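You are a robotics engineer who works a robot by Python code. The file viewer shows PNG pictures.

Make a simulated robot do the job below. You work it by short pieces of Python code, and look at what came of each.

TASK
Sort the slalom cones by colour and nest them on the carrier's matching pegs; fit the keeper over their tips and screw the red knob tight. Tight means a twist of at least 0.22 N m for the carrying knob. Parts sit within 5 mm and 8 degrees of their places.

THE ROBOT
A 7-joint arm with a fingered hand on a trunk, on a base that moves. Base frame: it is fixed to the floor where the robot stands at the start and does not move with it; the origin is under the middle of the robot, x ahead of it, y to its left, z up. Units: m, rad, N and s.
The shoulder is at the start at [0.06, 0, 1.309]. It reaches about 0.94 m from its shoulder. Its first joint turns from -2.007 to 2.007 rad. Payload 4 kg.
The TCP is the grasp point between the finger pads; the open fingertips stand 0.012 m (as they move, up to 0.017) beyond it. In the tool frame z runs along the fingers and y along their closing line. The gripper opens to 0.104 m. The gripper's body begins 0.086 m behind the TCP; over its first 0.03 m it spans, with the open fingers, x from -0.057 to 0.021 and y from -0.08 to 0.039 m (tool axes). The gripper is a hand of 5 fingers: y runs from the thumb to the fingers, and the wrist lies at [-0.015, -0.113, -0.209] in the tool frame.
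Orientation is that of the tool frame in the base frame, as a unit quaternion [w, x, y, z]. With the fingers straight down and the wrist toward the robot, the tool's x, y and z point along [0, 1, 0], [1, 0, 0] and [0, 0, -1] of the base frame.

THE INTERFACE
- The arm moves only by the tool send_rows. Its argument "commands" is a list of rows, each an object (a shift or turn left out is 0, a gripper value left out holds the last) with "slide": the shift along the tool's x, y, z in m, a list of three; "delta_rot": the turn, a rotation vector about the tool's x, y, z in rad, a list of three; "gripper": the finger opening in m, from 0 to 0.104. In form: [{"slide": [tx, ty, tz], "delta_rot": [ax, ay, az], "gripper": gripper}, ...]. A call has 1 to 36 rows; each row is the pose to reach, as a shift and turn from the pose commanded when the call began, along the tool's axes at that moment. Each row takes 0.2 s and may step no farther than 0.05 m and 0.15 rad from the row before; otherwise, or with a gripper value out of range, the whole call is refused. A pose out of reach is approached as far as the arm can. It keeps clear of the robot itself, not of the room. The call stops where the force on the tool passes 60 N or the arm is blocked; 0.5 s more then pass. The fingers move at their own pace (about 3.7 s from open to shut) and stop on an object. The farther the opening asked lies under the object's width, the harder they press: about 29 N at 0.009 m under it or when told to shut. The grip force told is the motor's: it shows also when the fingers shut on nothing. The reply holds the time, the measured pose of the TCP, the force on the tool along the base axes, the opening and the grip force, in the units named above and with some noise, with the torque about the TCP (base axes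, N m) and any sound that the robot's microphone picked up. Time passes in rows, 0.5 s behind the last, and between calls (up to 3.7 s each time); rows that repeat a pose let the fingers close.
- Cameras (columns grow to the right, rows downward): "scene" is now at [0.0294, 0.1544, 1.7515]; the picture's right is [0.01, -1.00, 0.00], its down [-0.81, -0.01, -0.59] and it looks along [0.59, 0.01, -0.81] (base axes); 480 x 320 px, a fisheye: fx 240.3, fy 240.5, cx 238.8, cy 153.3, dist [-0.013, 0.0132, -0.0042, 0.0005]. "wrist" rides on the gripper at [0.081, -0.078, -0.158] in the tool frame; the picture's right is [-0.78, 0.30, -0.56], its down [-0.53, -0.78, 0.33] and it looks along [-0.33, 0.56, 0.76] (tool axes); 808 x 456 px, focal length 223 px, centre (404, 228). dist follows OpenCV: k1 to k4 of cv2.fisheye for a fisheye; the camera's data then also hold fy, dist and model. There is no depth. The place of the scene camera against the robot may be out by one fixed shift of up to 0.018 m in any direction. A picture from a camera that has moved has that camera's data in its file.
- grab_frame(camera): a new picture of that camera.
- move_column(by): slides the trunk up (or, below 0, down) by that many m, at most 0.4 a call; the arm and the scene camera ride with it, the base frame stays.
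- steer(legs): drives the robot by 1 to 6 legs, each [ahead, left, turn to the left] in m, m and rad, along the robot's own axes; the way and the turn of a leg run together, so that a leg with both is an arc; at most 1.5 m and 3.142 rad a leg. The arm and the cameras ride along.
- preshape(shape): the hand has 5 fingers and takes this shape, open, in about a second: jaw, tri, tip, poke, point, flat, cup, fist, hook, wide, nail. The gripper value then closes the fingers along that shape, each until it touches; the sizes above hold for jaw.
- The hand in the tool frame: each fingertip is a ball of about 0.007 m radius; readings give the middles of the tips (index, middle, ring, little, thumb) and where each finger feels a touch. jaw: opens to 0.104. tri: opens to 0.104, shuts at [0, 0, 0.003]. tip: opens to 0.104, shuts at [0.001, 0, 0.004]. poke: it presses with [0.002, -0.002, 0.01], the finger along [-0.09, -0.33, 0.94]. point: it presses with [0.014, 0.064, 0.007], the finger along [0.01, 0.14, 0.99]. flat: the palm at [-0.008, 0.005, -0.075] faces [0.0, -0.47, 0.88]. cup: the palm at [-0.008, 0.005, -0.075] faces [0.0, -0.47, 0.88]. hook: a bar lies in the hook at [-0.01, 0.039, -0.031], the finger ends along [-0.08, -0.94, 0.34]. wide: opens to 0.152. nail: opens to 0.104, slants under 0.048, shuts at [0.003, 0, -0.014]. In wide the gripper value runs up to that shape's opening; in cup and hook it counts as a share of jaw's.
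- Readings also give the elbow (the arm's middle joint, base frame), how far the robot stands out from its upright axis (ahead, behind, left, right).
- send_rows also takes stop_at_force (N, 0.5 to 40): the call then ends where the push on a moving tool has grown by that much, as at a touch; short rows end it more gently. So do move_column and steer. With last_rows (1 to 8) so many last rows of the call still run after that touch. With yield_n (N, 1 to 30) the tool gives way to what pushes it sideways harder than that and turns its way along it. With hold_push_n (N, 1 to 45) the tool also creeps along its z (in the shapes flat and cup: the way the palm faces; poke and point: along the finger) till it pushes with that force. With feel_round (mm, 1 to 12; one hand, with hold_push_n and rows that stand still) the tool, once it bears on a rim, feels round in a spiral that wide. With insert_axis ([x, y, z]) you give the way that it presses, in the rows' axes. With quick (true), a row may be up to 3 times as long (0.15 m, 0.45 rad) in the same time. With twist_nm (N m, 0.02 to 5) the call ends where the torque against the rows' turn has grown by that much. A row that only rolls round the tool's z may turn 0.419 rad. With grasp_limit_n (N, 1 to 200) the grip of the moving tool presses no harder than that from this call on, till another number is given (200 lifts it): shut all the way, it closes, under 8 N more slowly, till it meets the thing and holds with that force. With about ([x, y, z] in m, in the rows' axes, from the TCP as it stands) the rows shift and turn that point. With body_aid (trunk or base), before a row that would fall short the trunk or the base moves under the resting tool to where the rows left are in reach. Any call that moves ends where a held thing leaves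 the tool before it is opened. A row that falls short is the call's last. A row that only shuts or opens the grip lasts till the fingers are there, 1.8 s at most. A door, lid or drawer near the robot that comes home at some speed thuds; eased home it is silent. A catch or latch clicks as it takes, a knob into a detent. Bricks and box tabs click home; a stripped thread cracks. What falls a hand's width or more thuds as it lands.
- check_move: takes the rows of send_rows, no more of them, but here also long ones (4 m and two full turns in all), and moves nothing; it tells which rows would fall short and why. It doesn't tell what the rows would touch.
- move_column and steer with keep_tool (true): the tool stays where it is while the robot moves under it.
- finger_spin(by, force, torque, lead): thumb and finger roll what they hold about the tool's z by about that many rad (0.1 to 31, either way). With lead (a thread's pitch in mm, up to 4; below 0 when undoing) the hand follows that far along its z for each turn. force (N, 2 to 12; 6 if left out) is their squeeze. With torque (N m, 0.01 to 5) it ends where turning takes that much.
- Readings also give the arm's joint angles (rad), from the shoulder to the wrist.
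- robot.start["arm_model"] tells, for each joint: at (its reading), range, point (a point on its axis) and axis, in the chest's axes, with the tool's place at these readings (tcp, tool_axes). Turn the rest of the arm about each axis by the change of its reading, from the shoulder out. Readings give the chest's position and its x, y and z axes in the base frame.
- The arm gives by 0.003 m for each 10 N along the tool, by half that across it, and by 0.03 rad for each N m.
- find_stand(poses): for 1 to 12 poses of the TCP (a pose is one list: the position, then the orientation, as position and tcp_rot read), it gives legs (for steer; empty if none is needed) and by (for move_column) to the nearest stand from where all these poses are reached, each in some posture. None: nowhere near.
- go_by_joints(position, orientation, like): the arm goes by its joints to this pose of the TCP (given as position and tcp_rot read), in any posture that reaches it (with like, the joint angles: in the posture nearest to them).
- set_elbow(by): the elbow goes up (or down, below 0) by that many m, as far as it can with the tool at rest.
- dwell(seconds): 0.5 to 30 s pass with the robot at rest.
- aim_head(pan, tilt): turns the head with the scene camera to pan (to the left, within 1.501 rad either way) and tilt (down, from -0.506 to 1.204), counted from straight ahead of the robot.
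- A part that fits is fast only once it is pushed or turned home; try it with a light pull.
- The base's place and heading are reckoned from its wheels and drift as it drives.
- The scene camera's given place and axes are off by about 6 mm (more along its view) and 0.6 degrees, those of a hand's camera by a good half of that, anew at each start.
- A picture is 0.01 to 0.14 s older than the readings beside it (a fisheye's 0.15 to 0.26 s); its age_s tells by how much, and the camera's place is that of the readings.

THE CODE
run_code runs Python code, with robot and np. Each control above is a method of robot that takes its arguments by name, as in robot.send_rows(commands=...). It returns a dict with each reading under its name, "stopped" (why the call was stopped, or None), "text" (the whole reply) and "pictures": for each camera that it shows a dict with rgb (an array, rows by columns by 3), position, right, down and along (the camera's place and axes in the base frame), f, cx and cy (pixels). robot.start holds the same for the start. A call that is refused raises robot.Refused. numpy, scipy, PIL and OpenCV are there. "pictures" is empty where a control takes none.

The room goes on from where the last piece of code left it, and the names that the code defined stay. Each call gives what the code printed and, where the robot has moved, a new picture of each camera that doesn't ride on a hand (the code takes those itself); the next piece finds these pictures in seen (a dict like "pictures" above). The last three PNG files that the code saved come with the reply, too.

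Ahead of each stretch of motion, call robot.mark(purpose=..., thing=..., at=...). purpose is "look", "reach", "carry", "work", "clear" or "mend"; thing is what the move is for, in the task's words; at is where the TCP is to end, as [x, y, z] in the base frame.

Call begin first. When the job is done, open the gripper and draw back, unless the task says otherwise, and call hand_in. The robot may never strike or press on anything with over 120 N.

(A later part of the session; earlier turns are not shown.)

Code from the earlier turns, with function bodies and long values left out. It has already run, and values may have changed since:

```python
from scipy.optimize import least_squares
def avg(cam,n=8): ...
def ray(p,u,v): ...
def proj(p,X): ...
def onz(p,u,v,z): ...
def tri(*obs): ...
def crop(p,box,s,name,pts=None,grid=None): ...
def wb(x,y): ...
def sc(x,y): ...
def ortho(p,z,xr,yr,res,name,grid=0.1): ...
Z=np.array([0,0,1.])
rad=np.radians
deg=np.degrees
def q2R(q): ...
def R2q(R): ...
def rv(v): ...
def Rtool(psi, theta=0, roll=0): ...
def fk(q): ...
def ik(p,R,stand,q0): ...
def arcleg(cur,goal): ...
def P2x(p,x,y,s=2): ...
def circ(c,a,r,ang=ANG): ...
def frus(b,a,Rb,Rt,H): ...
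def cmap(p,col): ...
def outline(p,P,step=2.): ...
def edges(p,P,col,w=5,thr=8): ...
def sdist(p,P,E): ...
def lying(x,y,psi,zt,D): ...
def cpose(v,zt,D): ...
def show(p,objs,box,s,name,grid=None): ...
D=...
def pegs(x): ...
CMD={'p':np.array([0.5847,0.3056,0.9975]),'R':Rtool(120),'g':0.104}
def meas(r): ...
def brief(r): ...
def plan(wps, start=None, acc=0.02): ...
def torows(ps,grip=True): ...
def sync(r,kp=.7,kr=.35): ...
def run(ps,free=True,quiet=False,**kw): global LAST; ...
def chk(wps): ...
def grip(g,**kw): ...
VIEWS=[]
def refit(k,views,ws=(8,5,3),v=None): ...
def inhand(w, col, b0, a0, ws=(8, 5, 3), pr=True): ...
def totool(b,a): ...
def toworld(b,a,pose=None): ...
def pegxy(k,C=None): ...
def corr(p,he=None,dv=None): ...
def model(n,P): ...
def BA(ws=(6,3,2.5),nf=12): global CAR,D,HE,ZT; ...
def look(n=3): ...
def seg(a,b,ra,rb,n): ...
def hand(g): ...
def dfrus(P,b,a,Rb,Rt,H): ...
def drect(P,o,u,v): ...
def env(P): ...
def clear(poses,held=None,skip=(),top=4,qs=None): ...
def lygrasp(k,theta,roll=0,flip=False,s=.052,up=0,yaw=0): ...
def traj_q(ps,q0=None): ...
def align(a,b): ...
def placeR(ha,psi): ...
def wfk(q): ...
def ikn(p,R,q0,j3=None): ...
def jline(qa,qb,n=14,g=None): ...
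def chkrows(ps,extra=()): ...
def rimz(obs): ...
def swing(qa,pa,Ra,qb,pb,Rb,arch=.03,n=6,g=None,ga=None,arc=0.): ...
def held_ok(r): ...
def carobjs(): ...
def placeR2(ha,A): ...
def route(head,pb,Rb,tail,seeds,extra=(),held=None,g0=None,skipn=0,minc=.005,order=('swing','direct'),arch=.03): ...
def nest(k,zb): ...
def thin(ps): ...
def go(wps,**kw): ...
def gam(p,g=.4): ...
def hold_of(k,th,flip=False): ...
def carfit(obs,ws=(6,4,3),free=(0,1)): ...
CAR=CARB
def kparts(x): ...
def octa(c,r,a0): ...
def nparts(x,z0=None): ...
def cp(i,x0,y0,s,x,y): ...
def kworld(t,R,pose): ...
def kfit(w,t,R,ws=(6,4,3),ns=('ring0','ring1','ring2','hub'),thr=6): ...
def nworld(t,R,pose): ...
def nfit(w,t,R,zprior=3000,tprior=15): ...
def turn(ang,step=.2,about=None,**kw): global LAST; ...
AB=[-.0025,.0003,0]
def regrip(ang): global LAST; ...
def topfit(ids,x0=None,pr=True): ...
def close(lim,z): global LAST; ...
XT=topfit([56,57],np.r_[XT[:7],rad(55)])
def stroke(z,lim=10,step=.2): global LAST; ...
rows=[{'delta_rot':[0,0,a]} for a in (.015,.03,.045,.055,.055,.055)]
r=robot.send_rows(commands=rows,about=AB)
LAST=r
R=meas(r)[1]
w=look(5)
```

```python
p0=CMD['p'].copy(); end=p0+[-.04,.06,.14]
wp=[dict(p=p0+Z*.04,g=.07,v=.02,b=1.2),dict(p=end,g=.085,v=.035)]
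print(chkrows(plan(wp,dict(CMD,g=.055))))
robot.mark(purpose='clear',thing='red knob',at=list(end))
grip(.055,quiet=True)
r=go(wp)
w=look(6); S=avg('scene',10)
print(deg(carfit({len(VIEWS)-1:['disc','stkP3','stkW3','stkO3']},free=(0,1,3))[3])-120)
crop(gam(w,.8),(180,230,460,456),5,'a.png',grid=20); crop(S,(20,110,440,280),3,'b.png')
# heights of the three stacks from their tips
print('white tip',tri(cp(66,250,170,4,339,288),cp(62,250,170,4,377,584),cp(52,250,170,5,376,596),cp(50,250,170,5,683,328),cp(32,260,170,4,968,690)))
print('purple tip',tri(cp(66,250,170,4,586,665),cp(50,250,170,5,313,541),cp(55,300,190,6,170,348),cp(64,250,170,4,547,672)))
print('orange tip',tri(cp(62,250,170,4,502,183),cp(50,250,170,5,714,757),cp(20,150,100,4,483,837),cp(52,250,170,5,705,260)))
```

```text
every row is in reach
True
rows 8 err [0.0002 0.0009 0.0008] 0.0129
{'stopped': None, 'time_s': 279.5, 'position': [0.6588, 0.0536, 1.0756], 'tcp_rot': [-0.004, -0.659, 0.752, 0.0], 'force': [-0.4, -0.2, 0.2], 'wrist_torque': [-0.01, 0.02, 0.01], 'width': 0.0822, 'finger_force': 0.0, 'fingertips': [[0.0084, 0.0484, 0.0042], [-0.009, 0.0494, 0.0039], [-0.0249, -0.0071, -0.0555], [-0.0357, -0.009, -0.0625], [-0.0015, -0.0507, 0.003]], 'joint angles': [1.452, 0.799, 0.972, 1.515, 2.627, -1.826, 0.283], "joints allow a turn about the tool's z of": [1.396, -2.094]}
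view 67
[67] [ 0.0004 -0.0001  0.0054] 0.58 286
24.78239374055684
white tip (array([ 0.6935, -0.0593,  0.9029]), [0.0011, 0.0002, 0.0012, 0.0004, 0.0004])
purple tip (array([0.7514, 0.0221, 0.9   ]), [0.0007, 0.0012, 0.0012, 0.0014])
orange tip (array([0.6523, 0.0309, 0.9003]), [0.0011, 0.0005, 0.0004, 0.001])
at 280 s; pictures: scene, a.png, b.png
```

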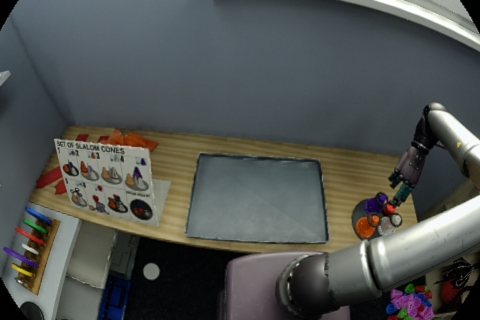

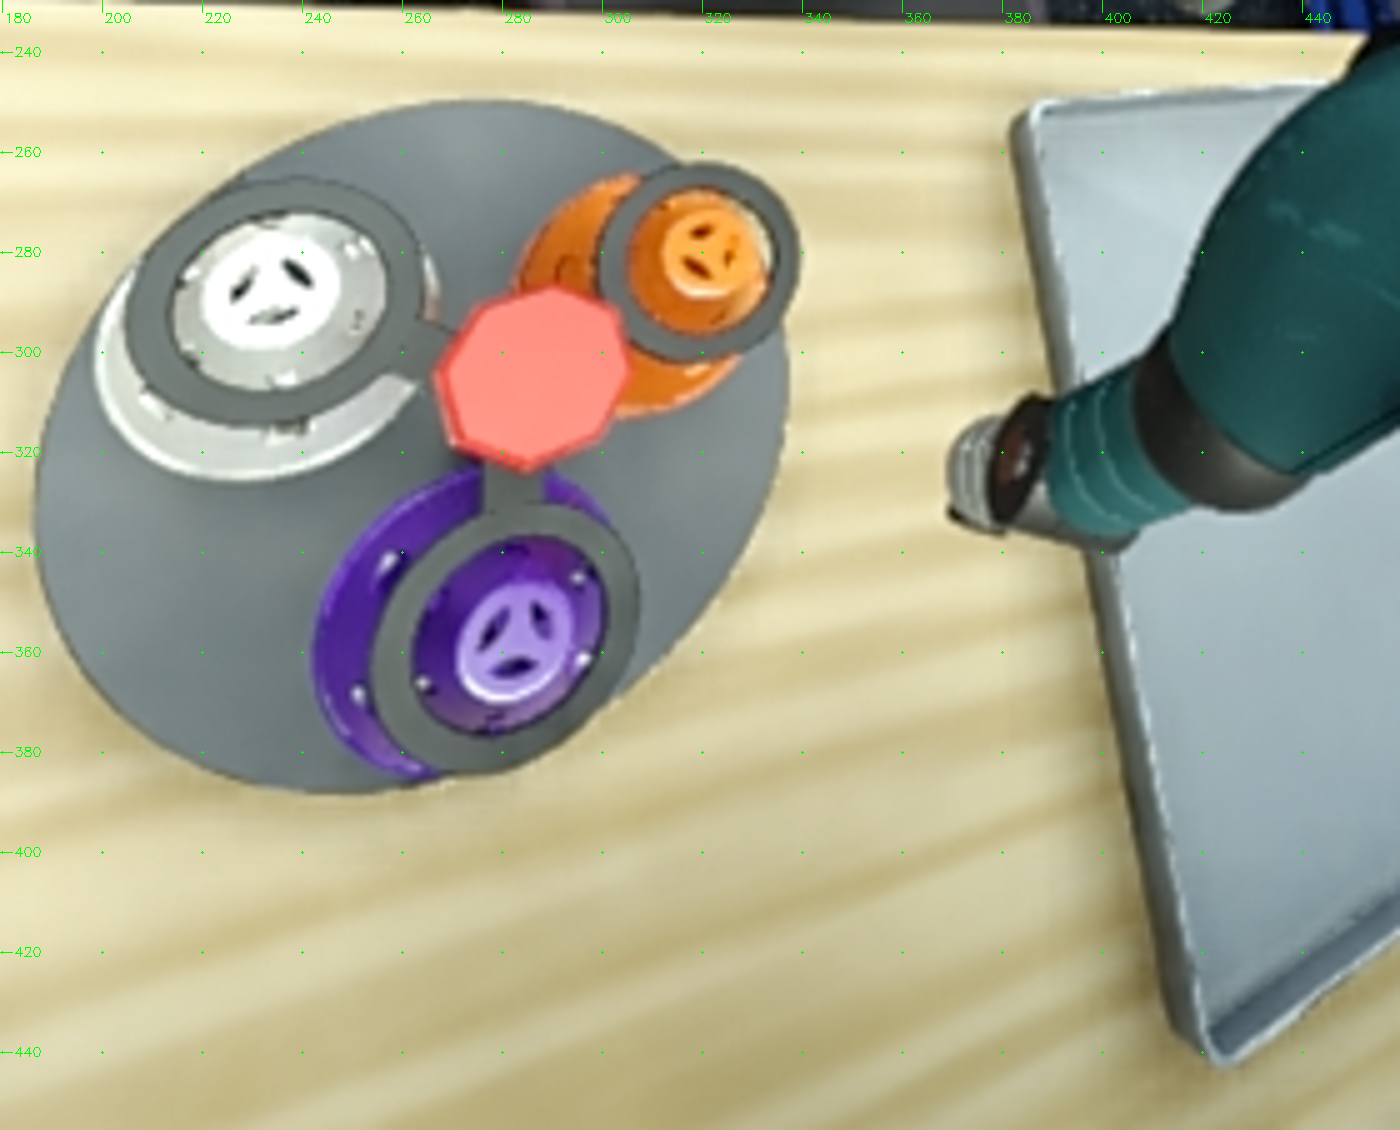

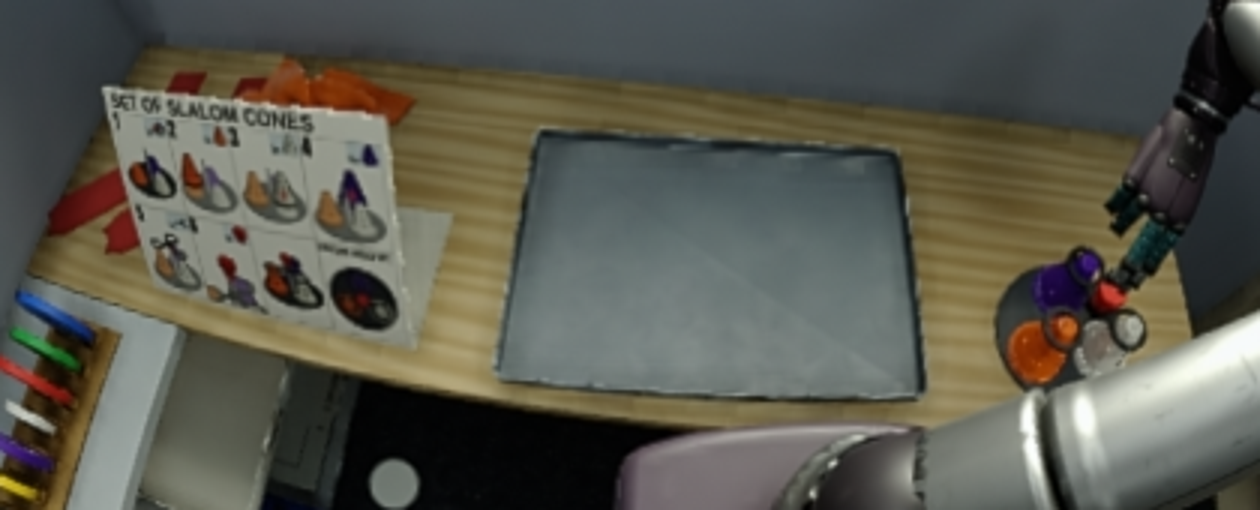

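```python
for k,ids in (('W',(31,32,35,37)),('O',(19,20,23,24,27,28,31,32,35))):
    def m(x): b=np.r_[x[:2],CAR[2]]; return np.vstack([frus(b,Z,*D),frus(b+Z*x[2],Z,*D)])
    x=np.r_[pegxy(k),.013]
    for w_ in (5,3):
        Es=[edges(corr(VIEWS[i]),m(x),k,w_) for i in ids]
        x=least_squares(lambda x:np.concatenate([sdist(corr(VIEWS[i]),m(x),E) for i,E in zip(ids,Es)]),x,loss='cauchy',x_scale='jac').x
    print(k,x.round(4),pegxy(k).round(4))
crop(corr(VIEWS[35]),(320,325,480,435),9,'a.png'); crop(corr(VIEWS[37]),(325,185,415,295),9,'b.png')
```

```text
W [ 0.6939 -0.0605  0.0164] [ 0.6933 -0.0595]
O [0.6542 0.0309 0.0153] [0.653  0.0292]
at 280 s; pictures: a.png, b.png
```

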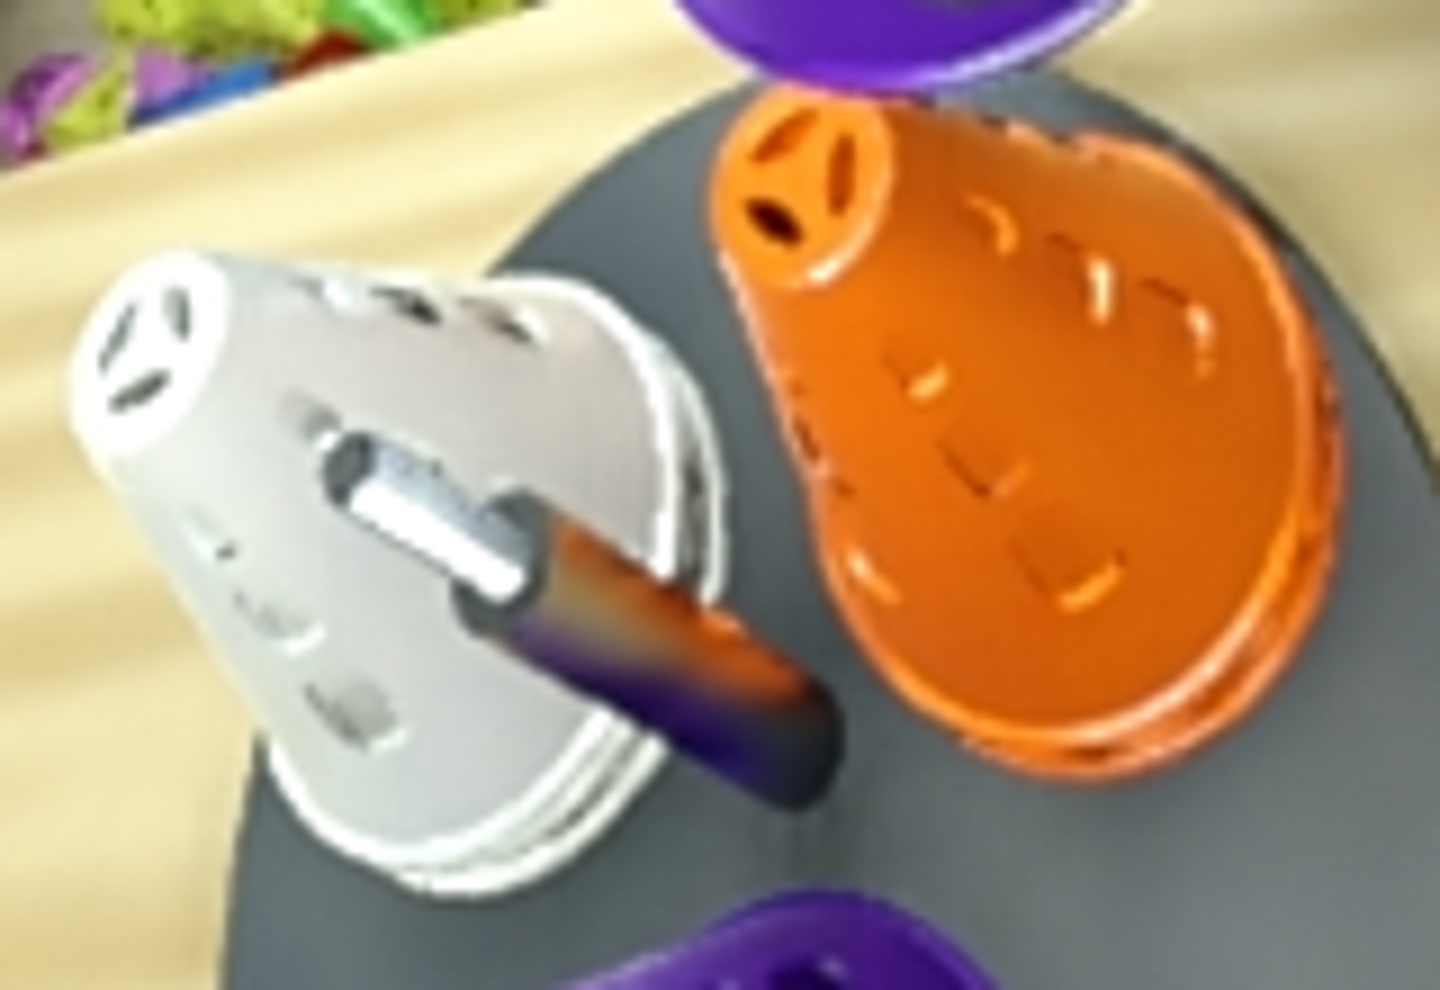

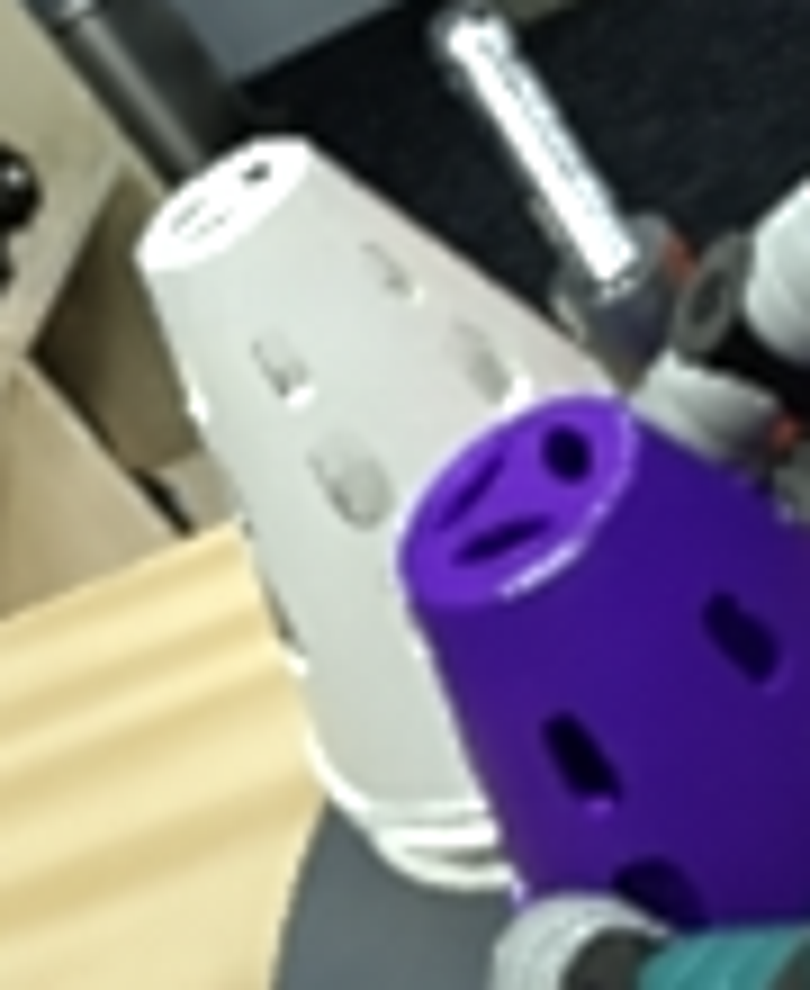

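Request:
hand_in()

```text
Handed in.
```

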